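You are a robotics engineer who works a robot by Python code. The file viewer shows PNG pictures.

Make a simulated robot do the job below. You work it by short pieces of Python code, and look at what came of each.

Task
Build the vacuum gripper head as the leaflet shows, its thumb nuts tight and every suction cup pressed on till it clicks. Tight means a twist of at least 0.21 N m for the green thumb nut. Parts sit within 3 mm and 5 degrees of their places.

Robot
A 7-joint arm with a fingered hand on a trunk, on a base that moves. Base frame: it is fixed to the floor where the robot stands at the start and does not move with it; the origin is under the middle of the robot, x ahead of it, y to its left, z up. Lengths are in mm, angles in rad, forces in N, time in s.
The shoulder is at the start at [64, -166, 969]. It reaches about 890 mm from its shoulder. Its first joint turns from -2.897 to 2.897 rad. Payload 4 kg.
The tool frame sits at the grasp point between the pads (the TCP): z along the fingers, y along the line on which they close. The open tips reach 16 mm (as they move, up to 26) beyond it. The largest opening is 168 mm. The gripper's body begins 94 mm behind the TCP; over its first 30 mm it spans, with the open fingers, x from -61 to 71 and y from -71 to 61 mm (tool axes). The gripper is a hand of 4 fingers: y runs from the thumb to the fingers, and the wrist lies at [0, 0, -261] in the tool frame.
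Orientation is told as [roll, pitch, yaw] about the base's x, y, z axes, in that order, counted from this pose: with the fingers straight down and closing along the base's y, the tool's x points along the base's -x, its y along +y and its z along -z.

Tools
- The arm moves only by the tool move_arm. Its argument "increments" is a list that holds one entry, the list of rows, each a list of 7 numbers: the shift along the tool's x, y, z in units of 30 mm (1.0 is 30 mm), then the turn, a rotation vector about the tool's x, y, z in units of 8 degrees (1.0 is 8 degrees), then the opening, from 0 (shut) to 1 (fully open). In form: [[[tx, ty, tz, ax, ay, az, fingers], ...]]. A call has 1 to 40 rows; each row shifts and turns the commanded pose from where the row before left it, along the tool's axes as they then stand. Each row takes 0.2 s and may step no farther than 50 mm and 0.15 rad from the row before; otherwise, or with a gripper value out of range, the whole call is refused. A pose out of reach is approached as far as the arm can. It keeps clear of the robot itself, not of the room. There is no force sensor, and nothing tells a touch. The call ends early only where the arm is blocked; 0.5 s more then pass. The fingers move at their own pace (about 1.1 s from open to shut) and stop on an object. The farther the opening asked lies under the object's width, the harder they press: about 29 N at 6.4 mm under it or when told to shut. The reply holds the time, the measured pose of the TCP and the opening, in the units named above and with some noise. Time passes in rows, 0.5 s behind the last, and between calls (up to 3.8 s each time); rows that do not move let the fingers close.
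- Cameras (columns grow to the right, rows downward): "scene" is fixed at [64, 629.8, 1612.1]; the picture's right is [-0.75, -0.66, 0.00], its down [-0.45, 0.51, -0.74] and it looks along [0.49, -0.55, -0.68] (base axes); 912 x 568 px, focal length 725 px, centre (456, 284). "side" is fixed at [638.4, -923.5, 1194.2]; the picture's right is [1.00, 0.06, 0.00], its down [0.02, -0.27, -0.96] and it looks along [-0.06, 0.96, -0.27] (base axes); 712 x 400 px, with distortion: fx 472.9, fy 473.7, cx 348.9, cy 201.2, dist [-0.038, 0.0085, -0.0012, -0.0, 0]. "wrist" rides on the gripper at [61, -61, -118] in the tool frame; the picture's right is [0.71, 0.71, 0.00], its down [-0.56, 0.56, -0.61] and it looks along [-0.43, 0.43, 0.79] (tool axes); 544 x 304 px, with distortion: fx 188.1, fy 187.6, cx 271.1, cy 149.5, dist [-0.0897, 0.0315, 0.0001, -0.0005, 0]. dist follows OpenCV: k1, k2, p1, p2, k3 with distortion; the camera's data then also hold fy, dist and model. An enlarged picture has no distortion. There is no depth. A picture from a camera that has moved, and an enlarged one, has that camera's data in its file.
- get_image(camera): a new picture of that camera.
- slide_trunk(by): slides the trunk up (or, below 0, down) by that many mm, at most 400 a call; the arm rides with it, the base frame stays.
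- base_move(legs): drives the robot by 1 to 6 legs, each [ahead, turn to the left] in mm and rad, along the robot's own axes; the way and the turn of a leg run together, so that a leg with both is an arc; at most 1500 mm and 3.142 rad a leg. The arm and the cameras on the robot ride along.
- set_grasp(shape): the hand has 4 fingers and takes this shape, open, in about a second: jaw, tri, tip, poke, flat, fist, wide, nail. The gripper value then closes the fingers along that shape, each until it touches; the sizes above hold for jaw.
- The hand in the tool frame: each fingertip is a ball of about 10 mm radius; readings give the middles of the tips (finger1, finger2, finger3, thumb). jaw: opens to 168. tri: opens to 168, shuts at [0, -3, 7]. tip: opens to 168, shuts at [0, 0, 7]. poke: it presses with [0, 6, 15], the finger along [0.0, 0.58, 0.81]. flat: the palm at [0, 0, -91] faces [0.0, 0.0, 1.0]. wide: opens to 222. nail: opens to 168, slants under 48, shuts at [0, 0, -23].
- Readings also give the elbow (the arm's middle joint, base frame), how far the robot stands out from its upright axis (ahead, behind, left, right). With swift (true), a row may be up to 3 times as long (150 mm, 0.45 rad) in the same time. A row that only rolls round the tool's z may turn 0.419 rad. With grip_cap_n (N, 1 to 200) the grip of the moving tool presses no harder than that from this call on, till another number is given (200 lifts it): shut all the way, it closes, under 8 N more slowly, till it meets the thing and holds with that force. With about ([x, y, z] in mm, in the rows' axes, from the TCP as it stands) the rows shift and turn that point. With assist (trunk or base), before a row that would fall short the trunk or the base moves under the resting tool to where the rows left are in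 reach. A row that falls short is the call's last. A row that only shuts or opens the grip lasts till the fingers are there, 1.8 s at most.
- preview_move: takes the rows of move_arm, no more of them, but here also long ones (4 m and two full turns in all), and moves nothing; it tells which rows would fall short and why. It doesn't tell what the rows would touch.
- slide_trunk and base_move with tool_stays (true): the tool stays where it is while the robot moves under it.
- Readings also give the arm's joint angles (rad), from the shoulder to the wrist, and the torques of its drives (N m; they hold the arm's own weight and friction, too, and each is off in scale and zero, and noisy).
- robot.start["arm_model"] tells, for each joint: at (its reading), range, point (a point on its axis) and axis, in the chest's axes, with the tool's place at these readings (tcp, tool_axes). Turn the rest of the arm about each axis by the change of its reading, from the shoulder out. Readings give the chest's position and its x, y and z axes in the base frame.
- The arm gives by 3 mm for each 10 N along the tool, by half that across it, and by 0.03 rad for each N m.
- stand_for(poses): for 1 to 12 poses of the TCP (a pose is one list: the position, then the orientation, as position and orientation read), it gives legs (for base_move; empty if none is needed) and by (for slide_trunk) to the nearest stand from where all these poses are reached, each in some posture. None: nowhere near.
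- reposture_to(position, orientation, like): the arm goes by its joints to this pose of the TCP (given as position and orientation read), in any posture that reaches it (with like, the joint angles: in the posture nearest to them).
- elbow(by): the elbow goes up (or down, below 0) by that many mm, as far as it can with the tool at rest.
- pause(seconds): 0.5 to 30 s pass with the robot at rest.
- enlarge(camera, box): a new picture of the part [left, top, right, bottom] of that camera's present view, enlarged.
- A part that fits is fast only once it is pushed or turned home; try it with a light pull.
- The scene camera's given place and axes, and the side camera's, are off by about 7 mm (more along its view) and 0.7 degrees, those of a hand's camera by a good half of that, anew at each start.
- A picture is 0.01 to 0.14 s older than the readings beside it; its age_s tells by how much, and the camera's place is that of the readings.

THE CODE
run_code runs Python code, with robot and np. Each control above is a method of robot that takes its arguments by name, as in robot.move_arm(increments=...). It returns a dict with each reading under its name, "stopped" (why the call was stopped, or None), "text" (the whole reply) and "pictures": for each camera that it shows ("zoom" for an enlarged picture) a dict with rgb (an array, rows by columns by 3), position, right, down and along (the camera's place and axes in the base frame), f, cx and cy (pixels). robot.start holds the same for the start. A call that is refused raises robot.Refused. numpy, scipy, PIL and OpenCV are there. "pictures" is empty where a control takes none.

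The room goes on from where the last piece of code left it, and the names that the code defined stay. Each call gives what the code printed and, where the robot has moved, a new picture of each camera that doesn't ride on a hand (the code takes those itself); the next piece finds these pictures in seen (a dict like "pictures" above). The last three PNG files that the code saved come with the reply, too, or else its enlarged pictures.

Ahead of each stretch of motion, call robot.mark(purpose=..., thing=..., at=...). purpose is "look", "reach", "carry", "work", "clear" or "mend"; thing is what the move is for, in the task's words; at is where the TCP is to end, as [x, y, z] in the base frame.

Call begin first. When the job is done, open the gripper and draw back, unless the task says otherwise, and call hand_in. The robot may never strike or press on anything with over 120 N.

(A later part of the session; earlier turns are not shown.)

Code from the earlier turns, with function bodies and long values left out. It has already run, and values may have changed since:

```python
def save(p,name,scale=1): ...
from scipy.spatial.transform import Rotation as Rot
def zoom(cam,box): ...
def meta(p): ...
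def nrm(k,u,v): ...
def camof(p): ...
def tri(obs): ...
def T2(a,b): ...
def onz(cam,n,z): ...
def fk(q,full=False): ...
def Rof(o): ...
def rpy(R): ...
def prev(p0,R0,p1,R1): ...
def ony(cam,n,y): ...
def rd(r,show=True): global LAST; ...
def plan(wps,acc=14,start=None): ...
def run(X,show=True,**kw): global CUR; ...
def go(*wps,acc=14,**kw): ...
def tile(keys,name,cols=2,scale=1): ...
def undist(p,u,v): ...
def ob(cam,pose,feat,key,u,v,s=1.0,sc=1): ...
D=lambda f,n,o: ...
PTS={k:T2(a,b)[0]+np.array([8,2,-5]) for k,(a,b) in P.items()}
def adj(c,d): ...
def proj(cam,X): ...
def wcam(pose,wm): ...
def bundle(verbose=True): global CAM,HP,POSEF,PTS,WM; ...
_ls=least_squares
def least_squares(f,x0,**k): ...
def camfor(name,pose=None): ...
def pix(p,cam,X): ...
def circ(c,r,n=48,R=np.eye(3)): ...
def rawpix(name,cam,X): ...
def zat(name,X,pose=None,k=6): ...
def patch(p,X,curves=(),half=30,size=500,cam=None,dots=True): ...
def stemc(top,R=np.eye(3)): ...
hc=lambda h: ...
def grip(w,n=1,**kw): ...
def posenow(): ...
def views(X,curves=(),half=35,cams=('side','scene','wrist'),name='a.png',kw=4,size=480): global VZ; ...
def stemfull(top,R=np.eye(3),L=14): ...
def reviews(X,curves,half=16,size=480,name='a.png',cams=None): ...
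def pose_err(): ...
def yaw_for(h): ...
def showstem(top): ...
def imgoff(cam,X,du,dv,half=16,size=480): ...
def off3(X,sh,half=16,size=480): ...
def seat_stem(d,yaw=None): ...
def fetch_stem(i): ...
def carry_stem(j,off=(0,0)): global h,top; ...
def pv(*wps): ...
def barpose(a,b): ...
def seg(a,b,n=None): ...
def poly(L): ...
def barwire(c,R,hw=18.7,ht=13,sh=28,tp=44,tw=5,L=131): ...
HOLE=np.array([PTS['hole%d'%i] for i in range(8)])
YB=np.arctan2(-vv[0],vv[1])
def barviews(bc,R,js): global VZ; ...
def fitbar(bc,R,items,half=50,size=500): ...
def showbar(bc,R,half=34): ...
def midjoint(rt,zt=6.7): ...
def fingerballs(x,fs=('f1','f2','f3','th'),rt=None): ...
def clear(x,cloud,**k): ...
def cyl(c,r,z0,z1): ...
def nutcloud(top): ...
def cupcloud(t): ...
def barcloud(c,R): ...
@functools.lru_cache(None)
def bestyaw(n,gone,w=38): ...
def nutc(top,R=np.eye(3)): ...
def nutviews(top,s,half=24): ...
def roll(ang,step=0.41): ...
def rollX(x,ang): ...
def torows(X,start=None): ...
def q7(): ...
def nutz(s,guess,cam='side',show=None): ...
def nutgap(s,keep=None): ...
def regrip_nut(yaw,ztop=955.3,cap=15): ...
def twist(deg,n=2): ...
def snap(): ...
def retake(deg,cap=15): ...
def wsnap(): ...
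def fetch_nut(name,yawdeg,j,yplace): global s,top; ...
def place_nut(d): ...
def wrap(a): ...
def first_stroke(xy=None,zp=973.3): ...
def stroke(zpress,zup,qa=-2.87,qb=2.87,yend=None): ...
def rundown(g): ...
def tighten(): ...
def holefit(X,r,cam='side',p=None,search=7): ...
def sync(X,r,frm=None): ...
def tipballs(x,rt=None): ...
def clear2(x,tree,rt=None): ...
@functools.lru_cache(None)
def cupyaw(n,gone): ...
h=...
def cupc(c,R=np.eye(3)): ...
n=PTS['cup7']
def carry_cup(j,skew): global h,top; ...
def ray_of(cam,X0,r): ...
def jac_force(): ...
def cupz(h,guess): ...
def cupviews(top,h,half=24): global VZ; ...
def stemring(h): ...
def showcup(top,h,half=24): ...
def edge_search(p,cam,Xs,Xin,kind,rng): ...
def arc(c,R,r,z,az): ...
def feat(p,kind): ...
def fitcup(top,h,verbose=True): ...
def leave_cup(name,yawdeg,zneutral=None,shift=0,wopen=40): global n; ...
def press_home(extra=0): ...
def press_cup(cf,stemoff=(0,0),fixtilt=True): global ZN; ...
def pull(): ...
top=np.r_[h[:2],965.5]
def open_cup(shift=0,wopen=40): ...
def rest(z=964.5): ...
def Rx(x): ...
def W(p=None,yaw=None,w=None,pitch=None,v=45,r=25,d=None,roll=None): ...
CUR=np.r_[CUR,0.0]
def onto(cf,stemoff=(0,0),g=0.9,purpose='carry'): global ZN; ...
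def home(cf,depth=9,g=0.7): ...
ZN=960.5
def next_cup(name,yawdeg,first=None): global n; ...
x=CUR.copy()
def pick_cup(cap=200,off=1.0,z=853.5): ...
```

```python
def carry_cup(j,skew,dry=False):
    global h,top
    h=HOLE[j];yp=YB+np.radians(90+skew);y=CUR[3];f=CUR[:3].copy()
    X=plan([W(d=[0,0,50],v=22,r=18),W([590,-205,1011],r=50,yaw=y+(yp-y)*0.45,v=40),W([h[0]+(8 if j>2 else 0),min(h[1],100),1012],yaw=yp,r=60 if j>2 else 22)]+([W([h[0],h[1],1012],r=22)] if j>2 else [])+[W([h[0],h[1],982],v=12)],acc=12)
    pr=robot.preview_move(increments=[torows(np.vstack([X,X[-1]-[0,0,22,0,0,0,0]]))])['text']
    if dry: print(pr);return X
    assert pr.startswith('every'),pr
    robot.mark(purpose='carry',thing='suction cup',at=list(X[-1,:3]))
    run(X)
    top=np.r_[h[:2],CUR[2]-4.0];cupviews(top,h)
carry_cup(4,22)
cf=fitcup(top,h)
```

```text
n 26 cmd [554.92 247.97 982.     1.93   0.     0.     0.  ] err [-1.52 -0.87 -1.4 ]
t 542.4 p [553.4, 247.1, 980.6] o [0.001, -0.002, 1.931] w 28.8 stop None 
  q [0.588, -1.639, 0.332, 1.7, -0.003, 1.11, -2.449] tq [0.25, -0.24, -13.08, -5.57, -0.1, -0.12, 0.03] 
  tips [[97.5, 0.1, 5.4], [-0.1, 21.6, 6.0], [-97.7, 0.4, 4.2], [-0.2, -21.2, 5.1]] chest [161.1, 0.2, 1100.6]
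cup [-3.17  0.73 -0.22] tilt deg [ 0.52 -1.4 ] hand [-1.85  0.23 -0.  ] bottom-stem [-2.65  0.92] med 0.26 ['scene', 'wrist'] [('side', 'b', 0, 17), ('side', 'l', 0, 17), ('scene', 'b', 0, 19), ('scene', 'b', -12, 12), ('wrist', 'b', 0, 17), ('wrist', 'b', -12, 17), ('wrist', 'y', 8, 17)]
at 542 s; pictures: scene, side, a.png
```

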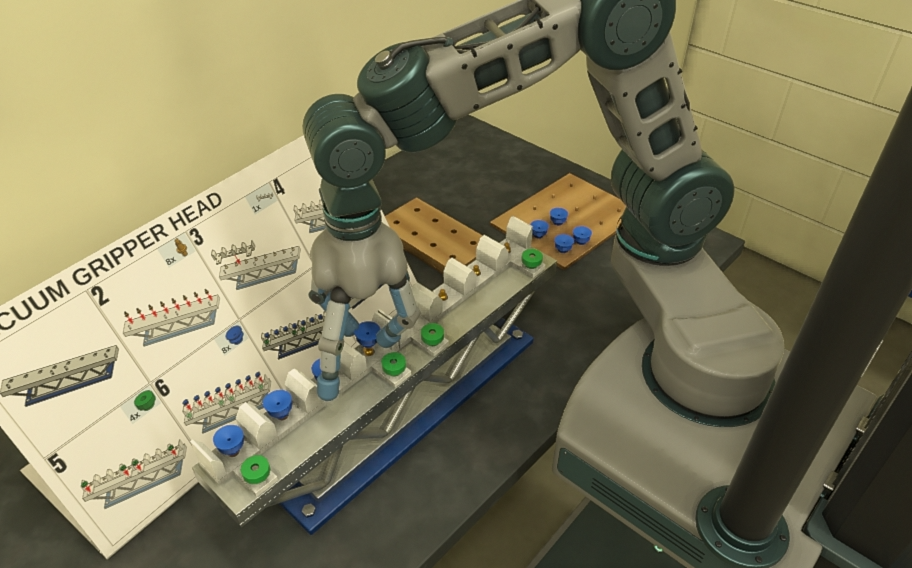

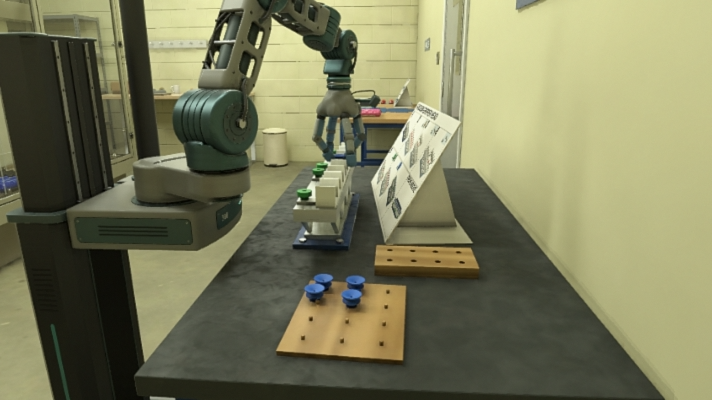

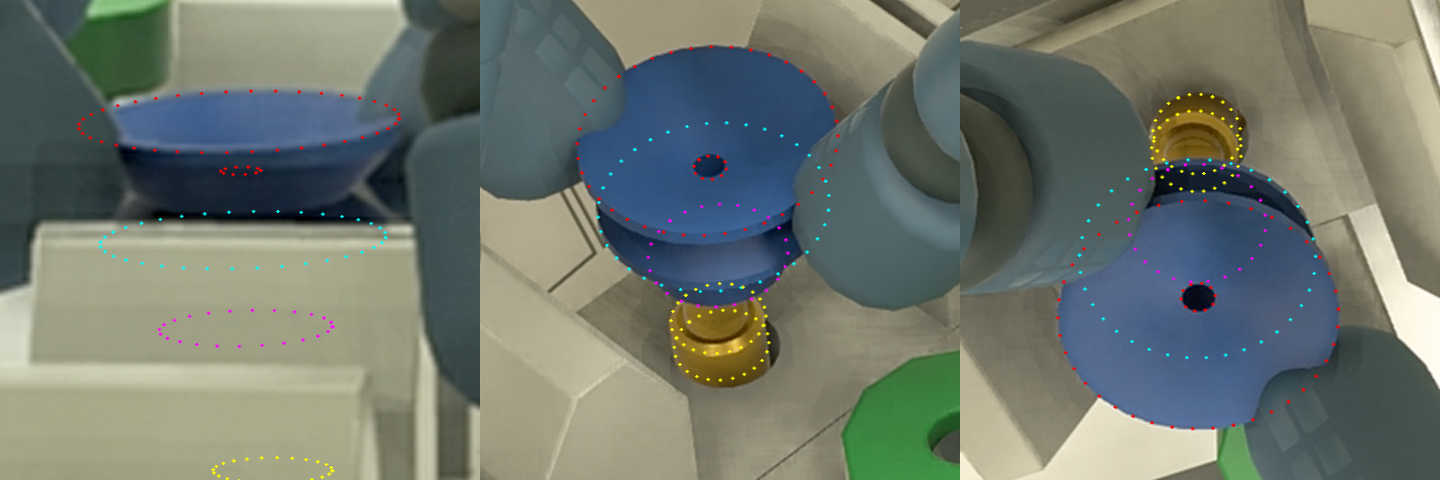

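```python
def seat(cf,depth=10.5):
    cf2=onto(cf,g=0.7)
    c=cf2[0];assert c[2]<971.5 and np.linalg.norm((c-h)[:2])<1.6 and np.abs(cf2[2][3:5]).max()<0.06,'check'
    cf3=home(cf2,depth=depth,g=0.6)
    return cf3
def lightpull(up=2.8):
    global ZN
    zp=CUR[2]+(LAST['position'][2]-CUR[2])*0.5+HZ*0.5;ZN=zp+0.8
    robot.mark(purpose='work',thing='suction cup',at=[CUR[0],CUR[1],zp+up])
    go(W([CUR[0],CUR[1],zp+up],v=5),show=False);print('pull',CUR[2]);return rest()
cf3=seat(cf);HZ=cf3[2][7]
assert cf3[0][2]<964.7
cf4=lightpull()
```

```text
on [558.01 247.21 974.17   1.93   0.02   0.    -0.01] 968.6698587237397
cup [-0.03  0.19  1.28] tilt deg [0.27 0.5 ] hand [-2.08  0.5   0.86] bottom-stem [-0.21  0.28] med 0.38 ['scene', 'wrist'] [('side', 'b', 0, 16), ('side', 'l', 0, 7), ('scene', 'b', 0, 19), ('scene', 'b', -12, 11), ('wrist', 'b', 0, 17), ('wrist', 'b', -12, 17), ('wrist', 'y', 8, 17)]
  top 971.28 cupz (971.34, 0.13, -88) err [-1.81  1.59  0.43] [0.43, 0.14, -12.9, -5.51, 0.02, -0.22, 0.02] [-0.1, 21.6, 6.0] [-0.2, -21.2, 5.1]
pressed [558.02 247.1  958.17   1.93   0.01   0.    -0.01]
cup [ 0.7   0.13 -1.07] tilt deg [-1.02  0.52] hand [-2.15  0.26  6.61] bottom-stem [ 0.51 -0.25] med 0.29 ['scene', 'wrist'] [('scene', 'b', 0, 19), ('scene', 'b', -12, 14), ('wrist', 'b', 0, 17), ('wrist', 'b', -12, 16)]
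  top 963.23 cupz (964.06, 0.45, -76) err [-2.62 -0.1   6.23] [0.48, 0.48, -6.22, -1.97, 0.25, -0.67, 0.04] [0.1, 21.1, 5.5] [-0.2, -21.2, 5.1]
pull 967.3898812071601
cup [ 0.23  0.48 -0.2 ] tilt deg [-0.38  0.98] hand [-2.81  0.52 -1.04] bottom-stem [-0.13  0.34] med 0.26 ['scene', 'wrist'] [('scene', 'b', 0, 19), ('scene', 'b', -12, 12), ('wrist', 'b', 0, 17), ('wrist', 'b', -12, 16)]
  top 964.3 cupz (964.41, 0.44, -74) err [-2.52  1.1  -1.19] [-0.09, 0.23, -13.37, -5.85, -0.01, -0.1, 0.04] [0.1, 21.1, 5.5] [0.3, -22.1, 5.3]
at 545 s; pictures: scene, side, a.png
```

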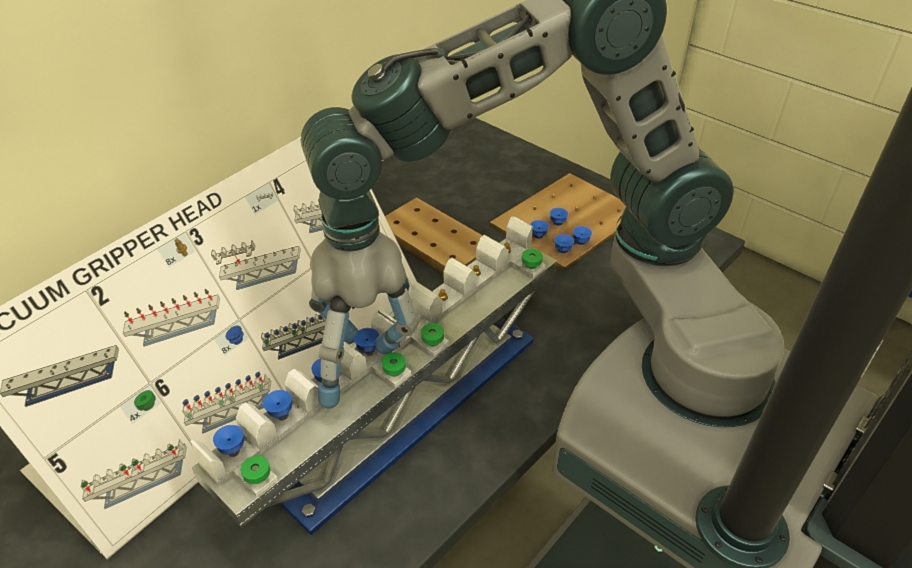

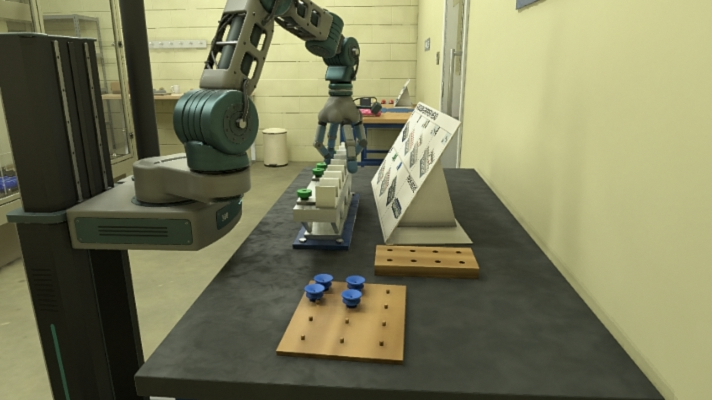

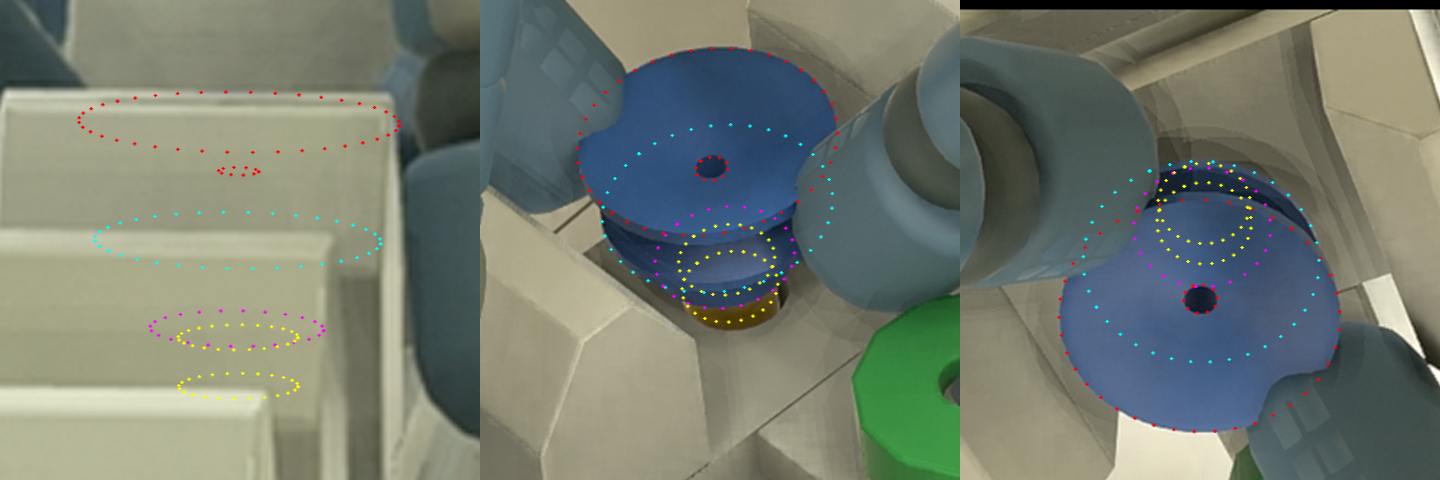

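```python
ZN=966.3
cf5=open_cup(shift=1.5,wopen=40)
assert cf5[0][2]<964.9
next_cup('cup5',40)
print([cupz(HOLE[j],964.5) for j in (7,6,5,4)])
views(n,cupc(n+[0,0,5]),half=40,kw=3,name='s.png',size=400,cams=('side','wrist'))
```

```text
open 38.8 [[97.5, 0.1, 5.4], [-0.1, 26.1, 5.3], [-97.7, 0.4, 4.2], [0.5, -26.3, 6.1]] [-2.52 -0.23 -1.08] (964.55, 0.42, -76)
cup [ 0.74  0.06 -0.3 ] tilt deg [-0.83  0.88] hand [-1.78  0.17 -0.56] bottom-stem [ 0.42 -0.25] med 0.29 ['scene', 'wrist'] [('scene', 'b', 0, 19), ('scene', 'b', -12, 14), ('wrist', 'b', 0, 17), ('wrist', 'b', -12, 16)]
rest top 963.7043774939459
[[124.0, 0.2, -13.1], [-0.6, 32.1, 7.1], [-124.0, -0.3, -13.7], [0.0, -33.8, 6.7]] [1.318, -1.068, 0.41, 1.998, -0.002, 0.738, -2.522] [0.005, 0.002, 0.705]
sync: wrist says hand is off by [-1.2 -0.2] reading [-2.69  0.64 -1.4 ] contrast -119
yaw fix 0.0022
[(964.52, 0.32, -156), (964.6, 0.94, -151), (964.77, 0.56, -147), (964.12, 0.03, -144)]
at 552 s; pictures: scene, side, a.png, s.png
```

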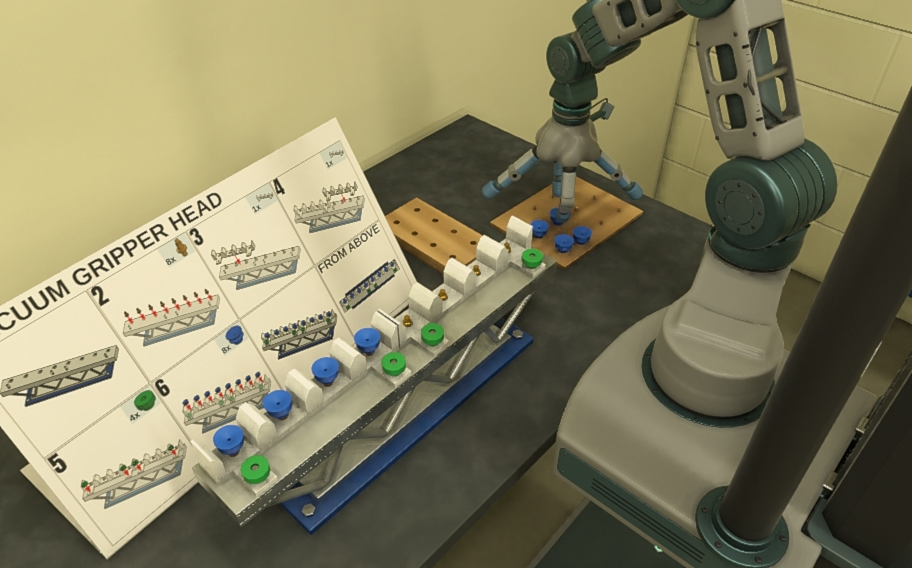

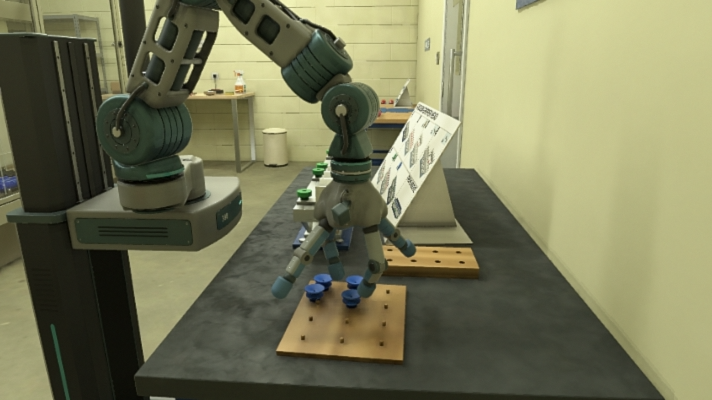

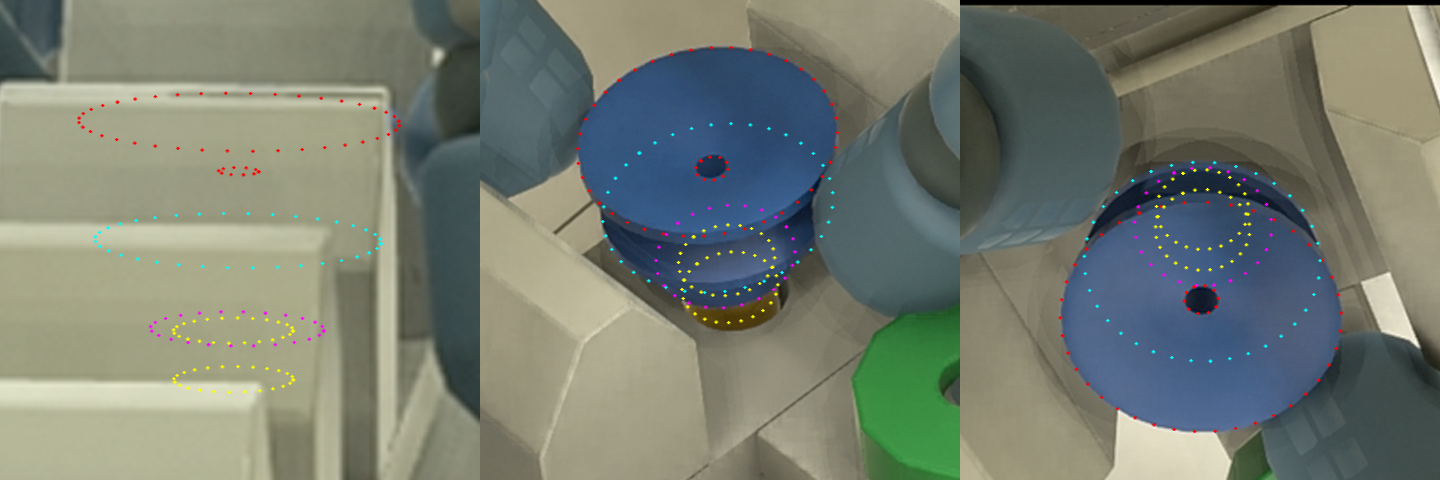

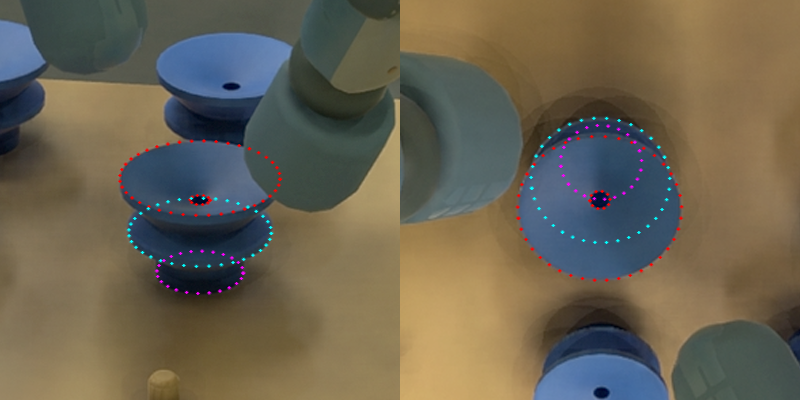

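```python
pick_cup()
carry_cup(3,20.5)
cf=fitcup(top,h)
```

```text
at cup [0.16 0.8  0.  ]
grip 29.6 [[114.6, -0.2, -4.4], [0.1, 22.1, 6.4], [-115.2, -0.1, -5.1], [0.4, -20.9, 5.5]]
n 24 cmd [553.38 181.01 982.     1.91   0.     0.     0.  ] err [-0.28  0.29 -0.1 ]
t 559.4 p [553.1, 181.3, 981.9] o [0.002, -0.002, 1.908] w 30.2 stop None 
  q [0.592, -1.543, 0.133, 1.963, -0.003, 1.044, -2.524] tq [0.31, 0.06, -10.45, -5.43, -0.1, -0.12, 0.01] 
  tips [[98.5, 0.5, 4.7], [0.1, 22.1, 6.4], [-97.5, -0.6, 6.2], [0.4, -20.9, 5.5]] chest [161.5, 0.1, 1100.2]
cup [-1.33  0.81  0.53] tilt deg [ 0.51 -1.5 ] hand [-0.84  1.05  0.2 ] bottom-stem [-0.78  0.99] med 0.29 ['scene', 'wrist'] [('side', 'b', 0, 17), ('side', 'l', 0, 17), ('scene', 'b', 0, 20), ('scene', 'b', -12, 10), ('wrist', 'b', 0, 17), ('wrist', 'b', -12, 17), ('wrist', 'y', 8, 15)]
at 559 s; pictures: scene, side, s.png, a.png
```

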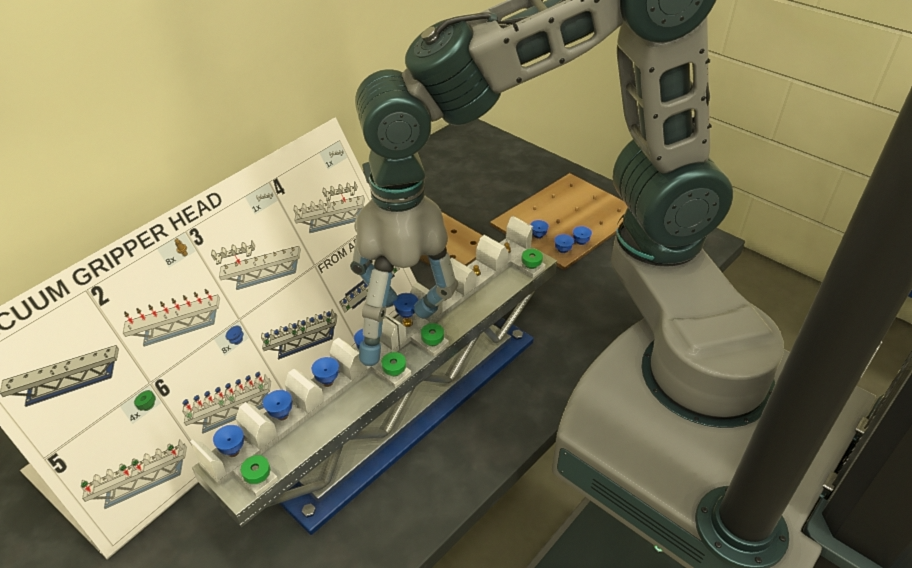

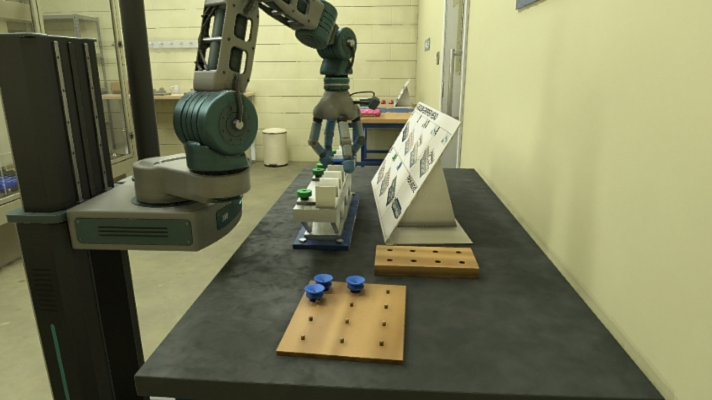

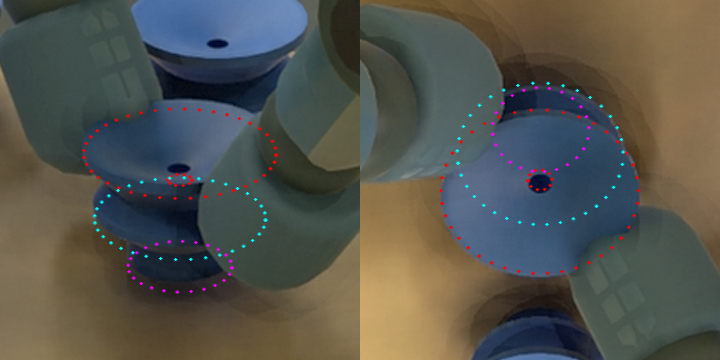

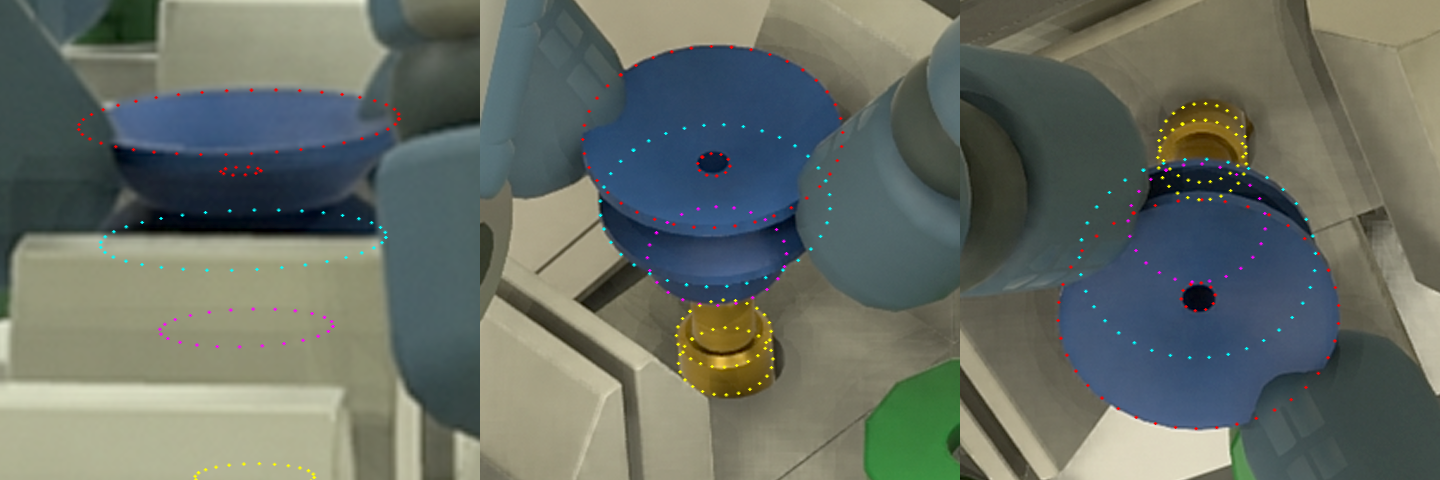

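```python
cf3=seat(cf);HZ=cf3[2][7]
assert cf3[0][2]<964.7
cf4=lightpull(3.1)
```

```text
on [554.61 180.17 973.45   1.91   0.02   0.    -0.01] 967.9479707550458
cup [ 0.4  -0.47  0.7 ] tilt deg [0.92 0.13] hand [-0.24  0.64  0.62] bottom-stem [ 0.35 -0.14] med 0.29 ['scene', 'wrist'] [('side', 'b', 0, 16), ('side', 'l', 0, 3), ('scene', 'b', 0, 20), ('scene', 'b', -12, 10), ('wrist', 'b', 0, 17), ('wrist', 'b', -12, 17), ('wrist', 'y', 8, 14)]
  top 970.7 cupz (971.57, 0.01, -74) err [-0.21  0.43  0.95] [-0.28, 0.16, -9.36, -5.01, 0.09, -0.13, 0.08] [0.1, 22.1, 6.4] [0.4, -20.9, 5.5]
pressed [554.37 180.46 957.45   1.91   0.02   0.    -0.02]
cup [ 0.6  -0.09 -0.48] tilt deg [-1.41  0.43] hand [-0.7   1.98  5.59] bottom-stem [ 0.44 -0.61] med 0.32 ['scene', 'wrist'] [('scene', 'b', 0, 20), ('scene', 'b', -12, 13), ('wrist', 'b', 0, 17), ('wrist', 'b', -12, 16)]
  top 963.82 cupz (964.86, 0.26, -71) err [-1.17  1.84  4.95] [1.2, 1.22, -5.27, -2.09, 0.54, -0.3, 0.03] [-0.5, 20.2, 4.0] [0.4, -20.9, 5.5]
pull 965.8187080435721
cup [ 1.41 -1.12 -0.3 ] tilt deg [0.64 2.59] hand [-0.36  1.14 -1.35] bottom-stem [ 0.46 -0.88] med 0.21 ['scene', 'wrist'] [('scene', 'b', 0, 20), ('scene', 'b', -12, 10), ('wrist', 'b', 0, 17), ('wrist', 'b', -12, 17)]
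  top 964.2 cupz (966.02, 0.09, -70) err [-0.37  0.84 -1.32] [0.87, 0.77, -11.5, -6.16, 0.43, 0.03, 0.06] [-0.3, 21.2, 4.6] [0.4, -20.9, 5.5]
at 563 s; pictures: scene, side, a.png
```

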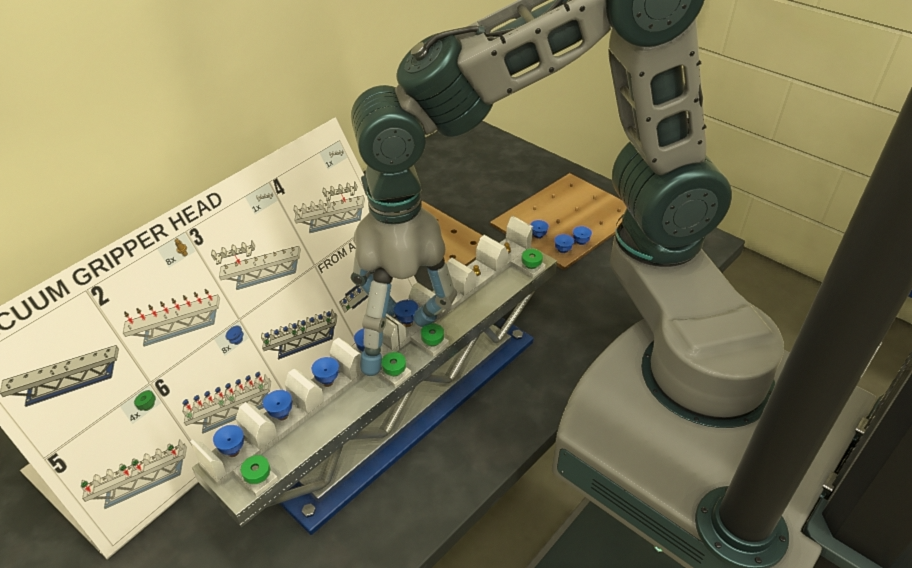

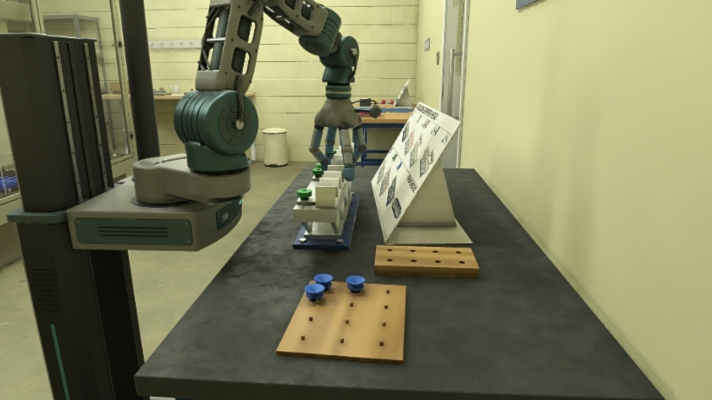

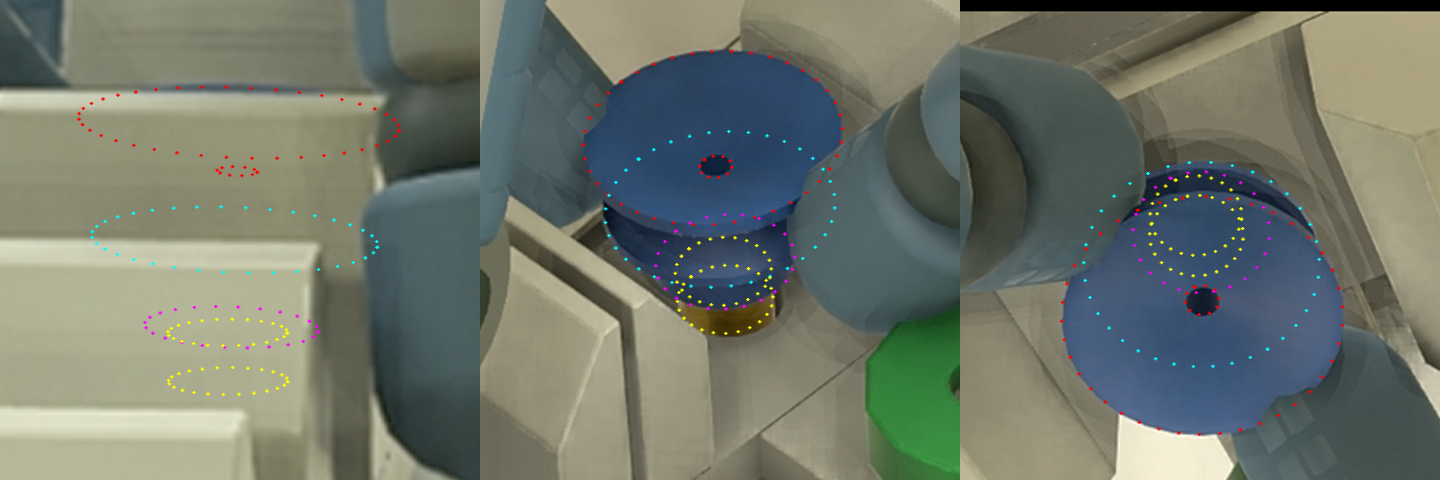

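```python
def open_cup(cf,shift=0,wopen=40):
    x=CUR.copy();ty=-Rx(x)[:,1] if Rx(x)[0,1]<0 else Rx(x)[:,1]
    x[2]=ZN;x[:2]-=0.6*(cf[0]-h)[:2];x0=x.copy()
    x[5]=wopen;x[:3]+=ty*shift;robot.mark(purpose='clear',thing='suction cup',at=[x[0],x[1],1011])
    run([x0,x,x],show=False);print('open',LAST['width'],LAST['fingertips']);assert LAST['width']>35
    return rest(964)
print(ZN)
cf5=open_cup(cf4,shift=1.5)
```

```text
963.518708043572
open 37.7 [[95.7, 0.3, 4.0], [0.3, 24.6, 5.1], [-96.1, -0.3, 5.7], [0.3, -24.9, 5.7]]
cup [ 1.76 -1.05  0.05] tilt deg [0.5  3.05] hand [ 0.58  0.27 -0.68] bottom-stem [ 0.64 -0.86] med 0.25 ['scene', 'wrist'] [('scene', 'b', 0, 20), ('scene', 'b', -12, 10), ('wrist', 'b', 0, 17), ('wrist', 'b', -12, 17)]
  top 964.05 cupz (965.87, 0.28, -70) err [ 0.16  0.58 -1.79] [0.23, 0.08, -10.42, -5.74, 0.02, -0.09, 0.02] [0.3, 24.6, 5.1] [0.3, -24.9, 5.7]
at 564 s; pictures: scene, side, a.png
```

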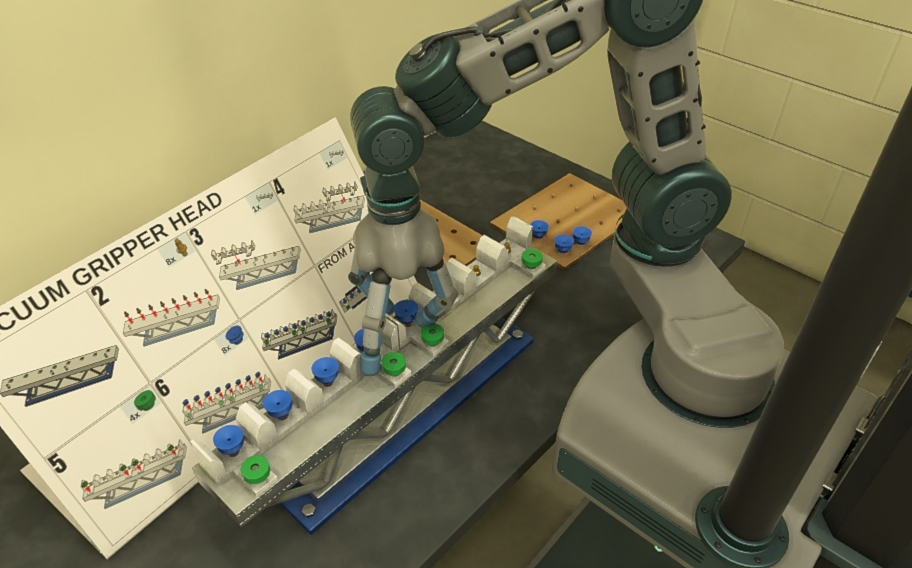

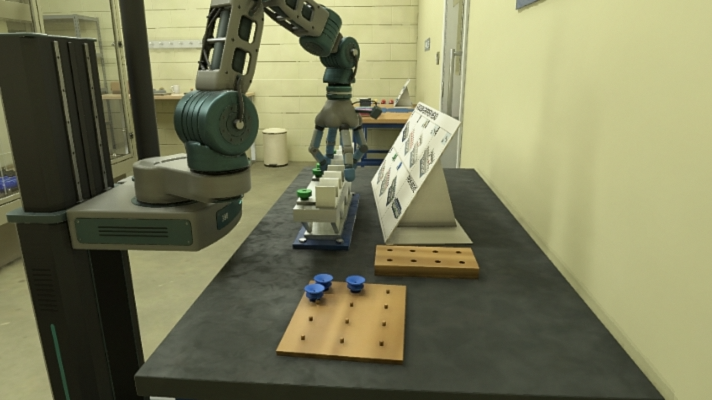

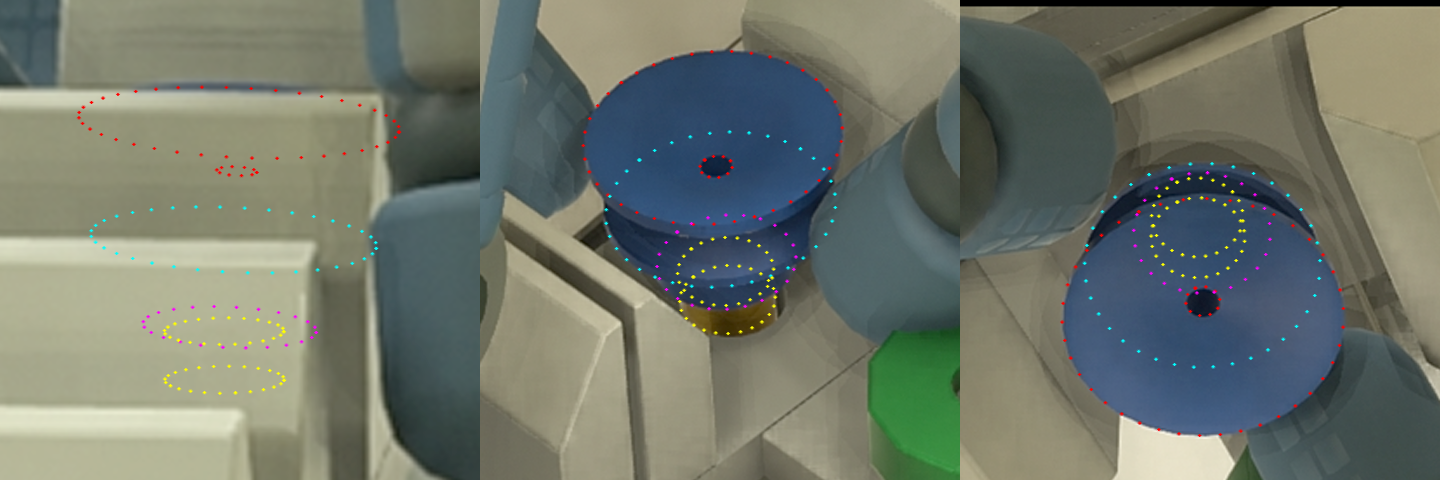

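```python
c,R,x=cf5
cams={k:((VZ[k]['cam'][0]+x[5:8],VZ[k]['cam'][1]) if k=='wrist' else VZ[k]['cam']) for k in VZ}
t0=np.r_[h[:2],964.0]
tile([patch(VZ[k],c-[0,0,4 if k=='side' else 12],cupc(c,R),20,700,cam=cams[k]) for k in ('side','scene')],'a.png',2)
tile([patch(VZ[k],c-[0,0,4 if k=='side' else 12],[],20,700,cam=cams[k]) for k in ('side','scene')],'b.png',2)
```

```text
at 564 s; pictures: a.png, b.png
```

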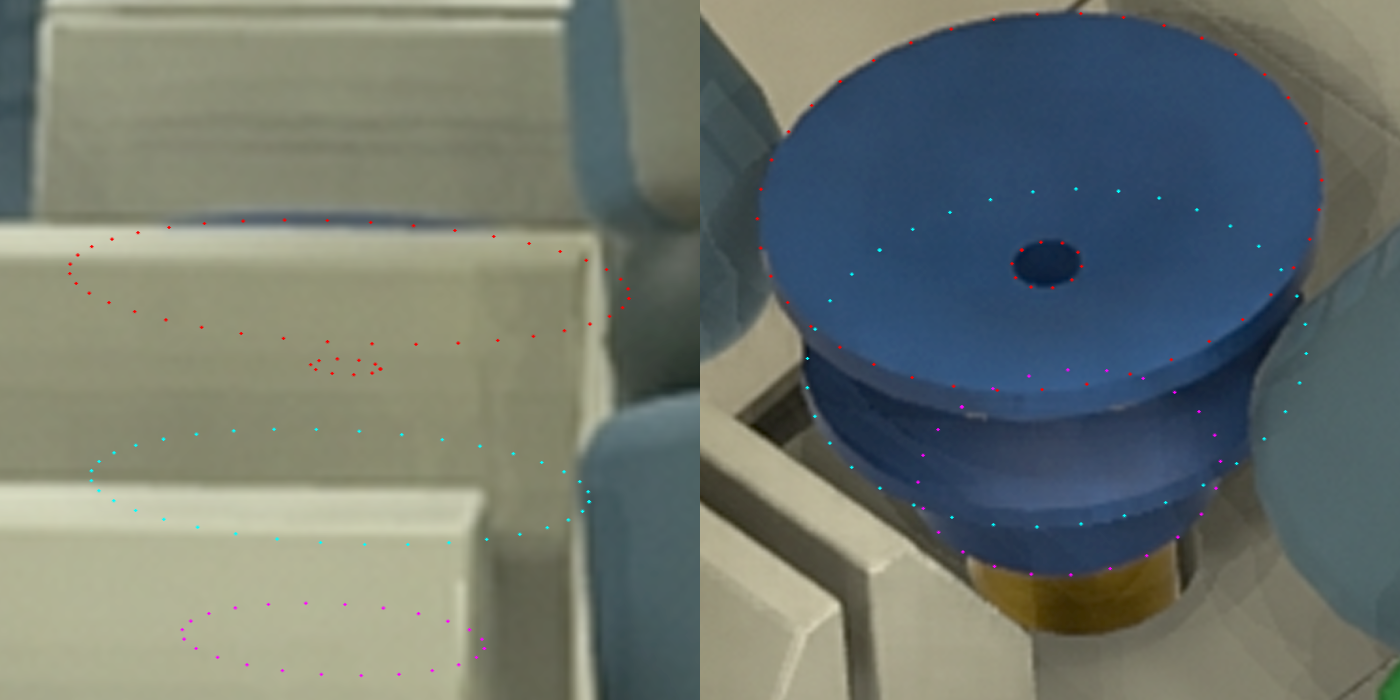

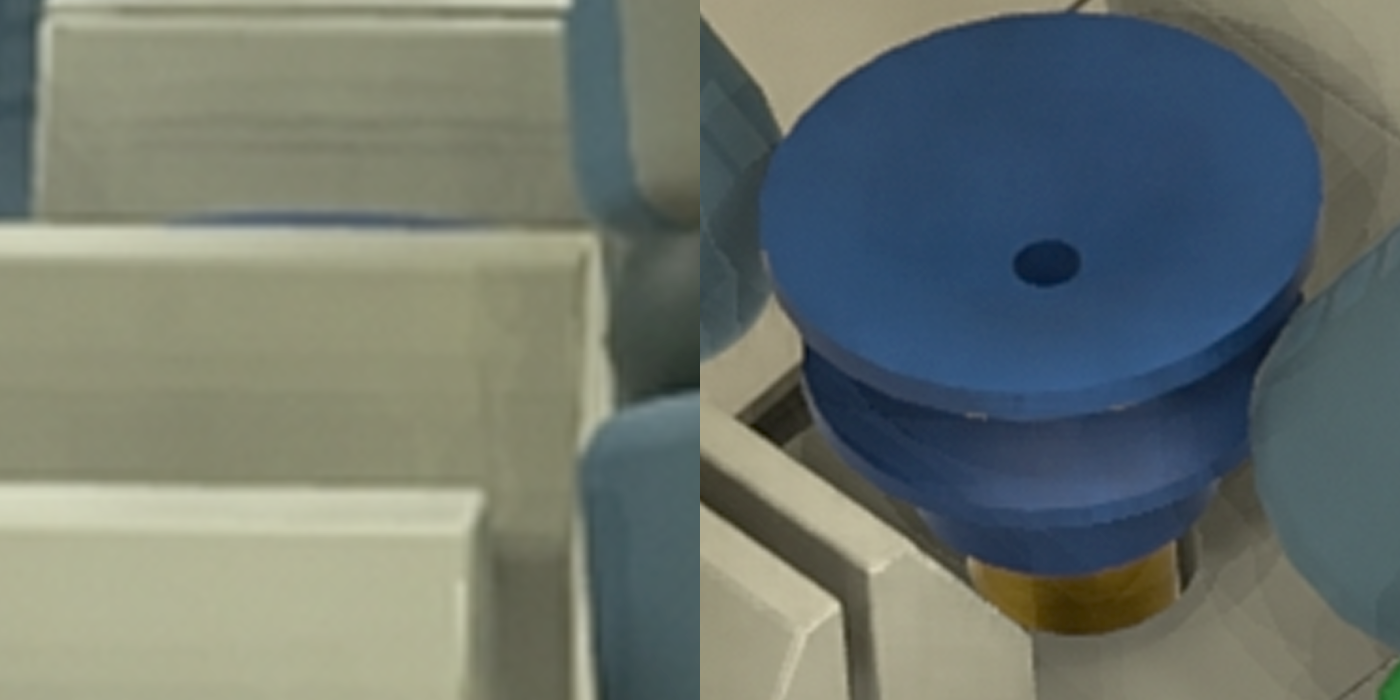

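```python
def fit2(cf,top,h):
    x=cf[2].copy();x[:3]=cf[0]-top
    def st(x): return top+x[:3],Rot.from_rotvec([x[3],x[4],0]).as_matrix(),{c:((VZ[c]['cam'][0]+x[5:8],VZ[c]['cam'][1]) if c=='wrist' else VZ[c]['cam']) for c in VZ}
    holes={}
    for c in('scene','wrist'):
        Y,ct=holefit(top-[0,0,5],2.0,p=VZ[c],search=6)
        if ct<-40: holes[c]=proj(VZ[c]['cam'],Y)
    fy=CUR[3]+np.pi/2
    for rng in (1.0,0.8,0.6):
        E=[];c,R,cams=st(x)
        for cam in cams:
            a0=np.arctan2(*(cams[cam][0]-c)[[1,0]]);A=lambda a,b,n:a0+np.radians(np.linspace(a,b,n))
            if cam=='side': L=[('b',16,0,A(155,205,15),0.15)]
            elif cam=='scene': L=[('b',16,0,A(90,270,37),0.15),('b',8.7,-21,A(-35,70,15),0.2)]
            else: L=[('b',16,0,A(100,260,33),0.25),('b',14.3,-12,A(-80,80,33),0.4)]
            for kind,r_,z,az,sg in L:
                Xs=arc(c,R,r_,z,az);uv,nr,ok,sc=edge_search(VZ[cam],cams[cam],Xs,c+R@[0,0,z],kind,rng)
                if cam=='wrist': ok&=np.abs(np.sin(az-fy))>0.5
                if ok.any(): E.append((cam,kind,r_,z,az[ok],uv[ok],nr[ok],sc,sg))
        def res(x):
            c,R,cams=st(x);r=[]
            for cam,o in holes.items():
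                X=c+R@[0,0,-5];r+=list((proj(cams[cam],X)-o)*((X-cams[cam][0])@cams[cam][1][2])/0.08)
            for cam,kind,r_,z,az,uv,nr,sc,sg in E:
                r+=list(np.sum((np.atleast_2d(pix(VZ[cam],cams[cam],arc(c,R,r_,z,az)))-uv)*nr,1)/sc/sg)
            return np.r_[r,(x[5:8]-pose_err())/1.0,((c+R@[0,0,-21])-h)[:2]/0.5]
        so=_ls(res,x,loss='cauchy');x=so.x
    c,R,cams=st(x);print('top',c[2].round(2),'off',(c-h)[:2],'tilt',np.degrees(x[3:5]),'bottom',(c+R@[0,0,-21]-h)[:2],'hand',x[5:8],np.median(np.abs(so.fun)).round(2),[(e[0],e[3],len(e[4])) for e in E]);return c,R,x
_=fit2(cf5,t0,h)
```

```text
top 964.6 off [ 1.33 -0.63] tilt [0.45 3.32] bottom [ 0.11 -0.46] hand [ 0.12  0.71 -0.16] 0.36 [('scene', 0, 37), ('scene', -21, 15), ('wrist', 0, 21), ('wrist', -12, 21)]
at 564 s; pictures: none, as the robot has not moved
```

```python
x=CUR.copy();x[0]-=0.3;x[1]-=1.0;x[2]-=0.8;x[5]=0
robot.mark(purpose='mend',thing='suction cup',at=[x[0]-1.1,x[1]+0.5,x[2]-5.5])
run([x,x],show=False);z0=CUR[2]
go(W([x[0]-1.2,x[1]+0.5,z0-5.0],pitch=CUR[4]-0.048,v=3),show=False);cf=rest(964);_=fit2(cf,t0,h)
go(W([CUR[0],CUR[1],z0-0.5],v=4),show=False);cf=rest(964);cf=fit2(cf,t0,h)
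```

```text
cup [-0.54 -0.8  -0.18] tilt deg [-0.89 -2.58] hand [0.29 0.92 2.29] bottom-stem [ 0.41 -1.12] med 0.33 ['scene', 'wrist'] [('scene', 'b', 0, 20), ('scene', 'b', -12, 16), ('wrist', 'b', 0, 17), ('wrist', 'b', -12, 17)]
  top 963.82 cupz (964.8, 0.74, -73) err [0.46 0.08 2.41] [0.2, -0.18, -7.74, -3.34, 0.12, 0.09, 0.04] [-0.4, 20.3, 5.5] [-0.4, -19.7, 4.7]
top 964.19 off [-0.24 -0.97] tilt [ 1.25 -1.13] bottom [ 0.17 -0.52] hand [0.39 0.98 2.83] 0.37 [('scene', 0, 37), ('scene', -21, 15), ('wrist', 0, 21), ('wrist', -12, 20)]
cup [-1.31 -0.46  0.77] tilt deg [-0.33 -2.51] hand [-0.47  1.36 -0.8 ] bottom-stem [-0.39 -0.58] med 0.27 ['scene', 'wrist'] [('scene', 'b', 0, 20), ('scene', 'b', -12, 14), ('wrist', 'b', 0, 17), ('wrist', 'b', -12, 17)]
  top 964.77 cupz (964.86, 1.09, -72) err [-0.64  1.28 -0.99] [-0.17, 0.04, -10.38, -5.81, 0.06, -0.1, 0.08] [-0.4, 20.3, 5.5] [-0.4, -19.7, 4.7]
top 964.56 off [-0.86 -0.89] tilt [ 1.14 -1.86] bottom [-0.18 -0.48] hand [-0.21  1.13 -1.01] 0.34 [('scene', 0, 37), ('scene', -21, 15), ('wrist', 0, 21), ('wrist', -12, 20)]
at 567 s; pictures: scene, side, a.png
```

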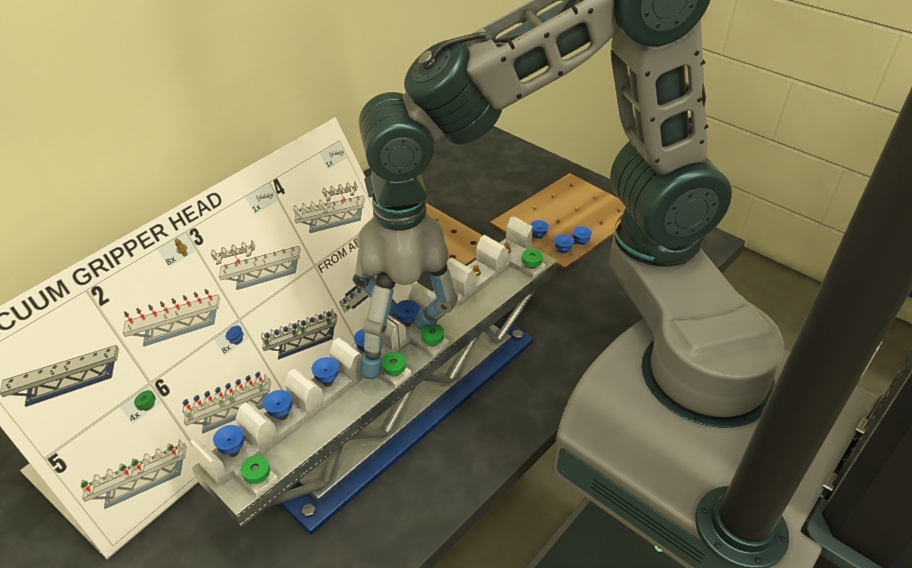

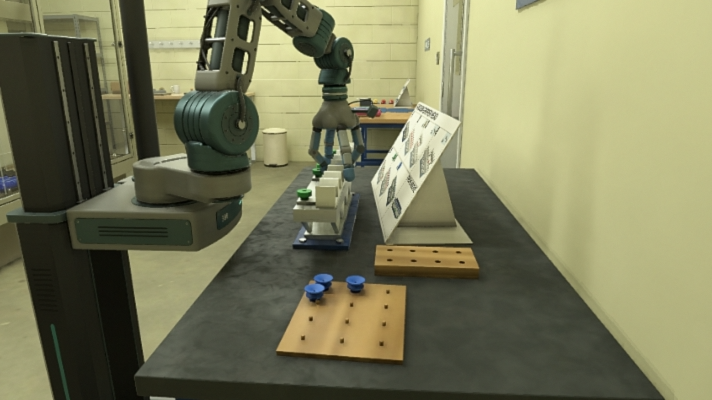

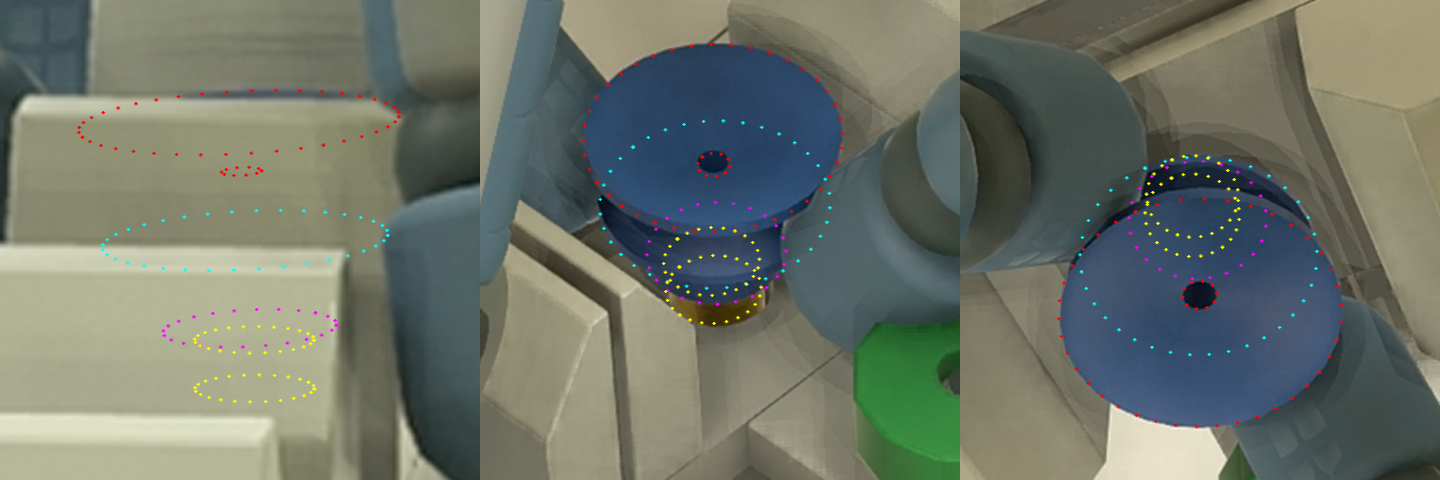

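```python
x0=CUR.copy();x0[0]+=0.5;x0[1]+=0.5;x0[4]+=0.018;x0[6]-=0.008;x0[2]-=0.3
x=x0.copy();x[5]=42;x[:3]+=-Rx(x)[:,1]*1.5;x[2]+=0.8
robot.mark(purpose='clear',thing='suction cup',at=[x[0],x[1],1011])
run([x0,x,x],show=False);print('open',LAST['width'],LAST['fingertips']);cf=rest(964);cf=fit2(cf,t0,h)
```

```text
open 42.2 [[110.6, 0.4, -2.8], [-0.3, 27.2, 5.1], [-108.6, -0.1, -0.5], [0.3, -29.1, 6.1]]
cup [ 1.27 -1.29 -0.4 ] tilt deg [0.86 0.34] hand [ 1.71 -0.07 -0.74] bottom-stem [ 1.14 -0.98] med 0.21 ['scene', 'wrist'] [('scene', 'b', 0, 20), ('scene', 'b', -12, 10), ('wrist', 'b', 0, 17), ('wrist', 'b', -12, 17)]
  top 963.6 cupz (965.38, 0.05, -74) err [ 1.65 -0.91 -0.59] [-0.48, -0.37, -9.84, -5.18, -0.27, 0.33, 0.04] [-0.3, 27.2, 5.1] [0.3, -29.1, 6.1]
top 963.91 off [ 0.63 -0.88] tilt [ 0.25 -0.97] bottom [ 0.99 -0.79] hand [ 1.05  0.38 -0.84] 0.35 [('scene', 0, 37), ('scene', -21, 15), ('wrist', 0, 21), ('wrist', -12, 21)]
at 568 s; pictures: scene, side, a.png
```

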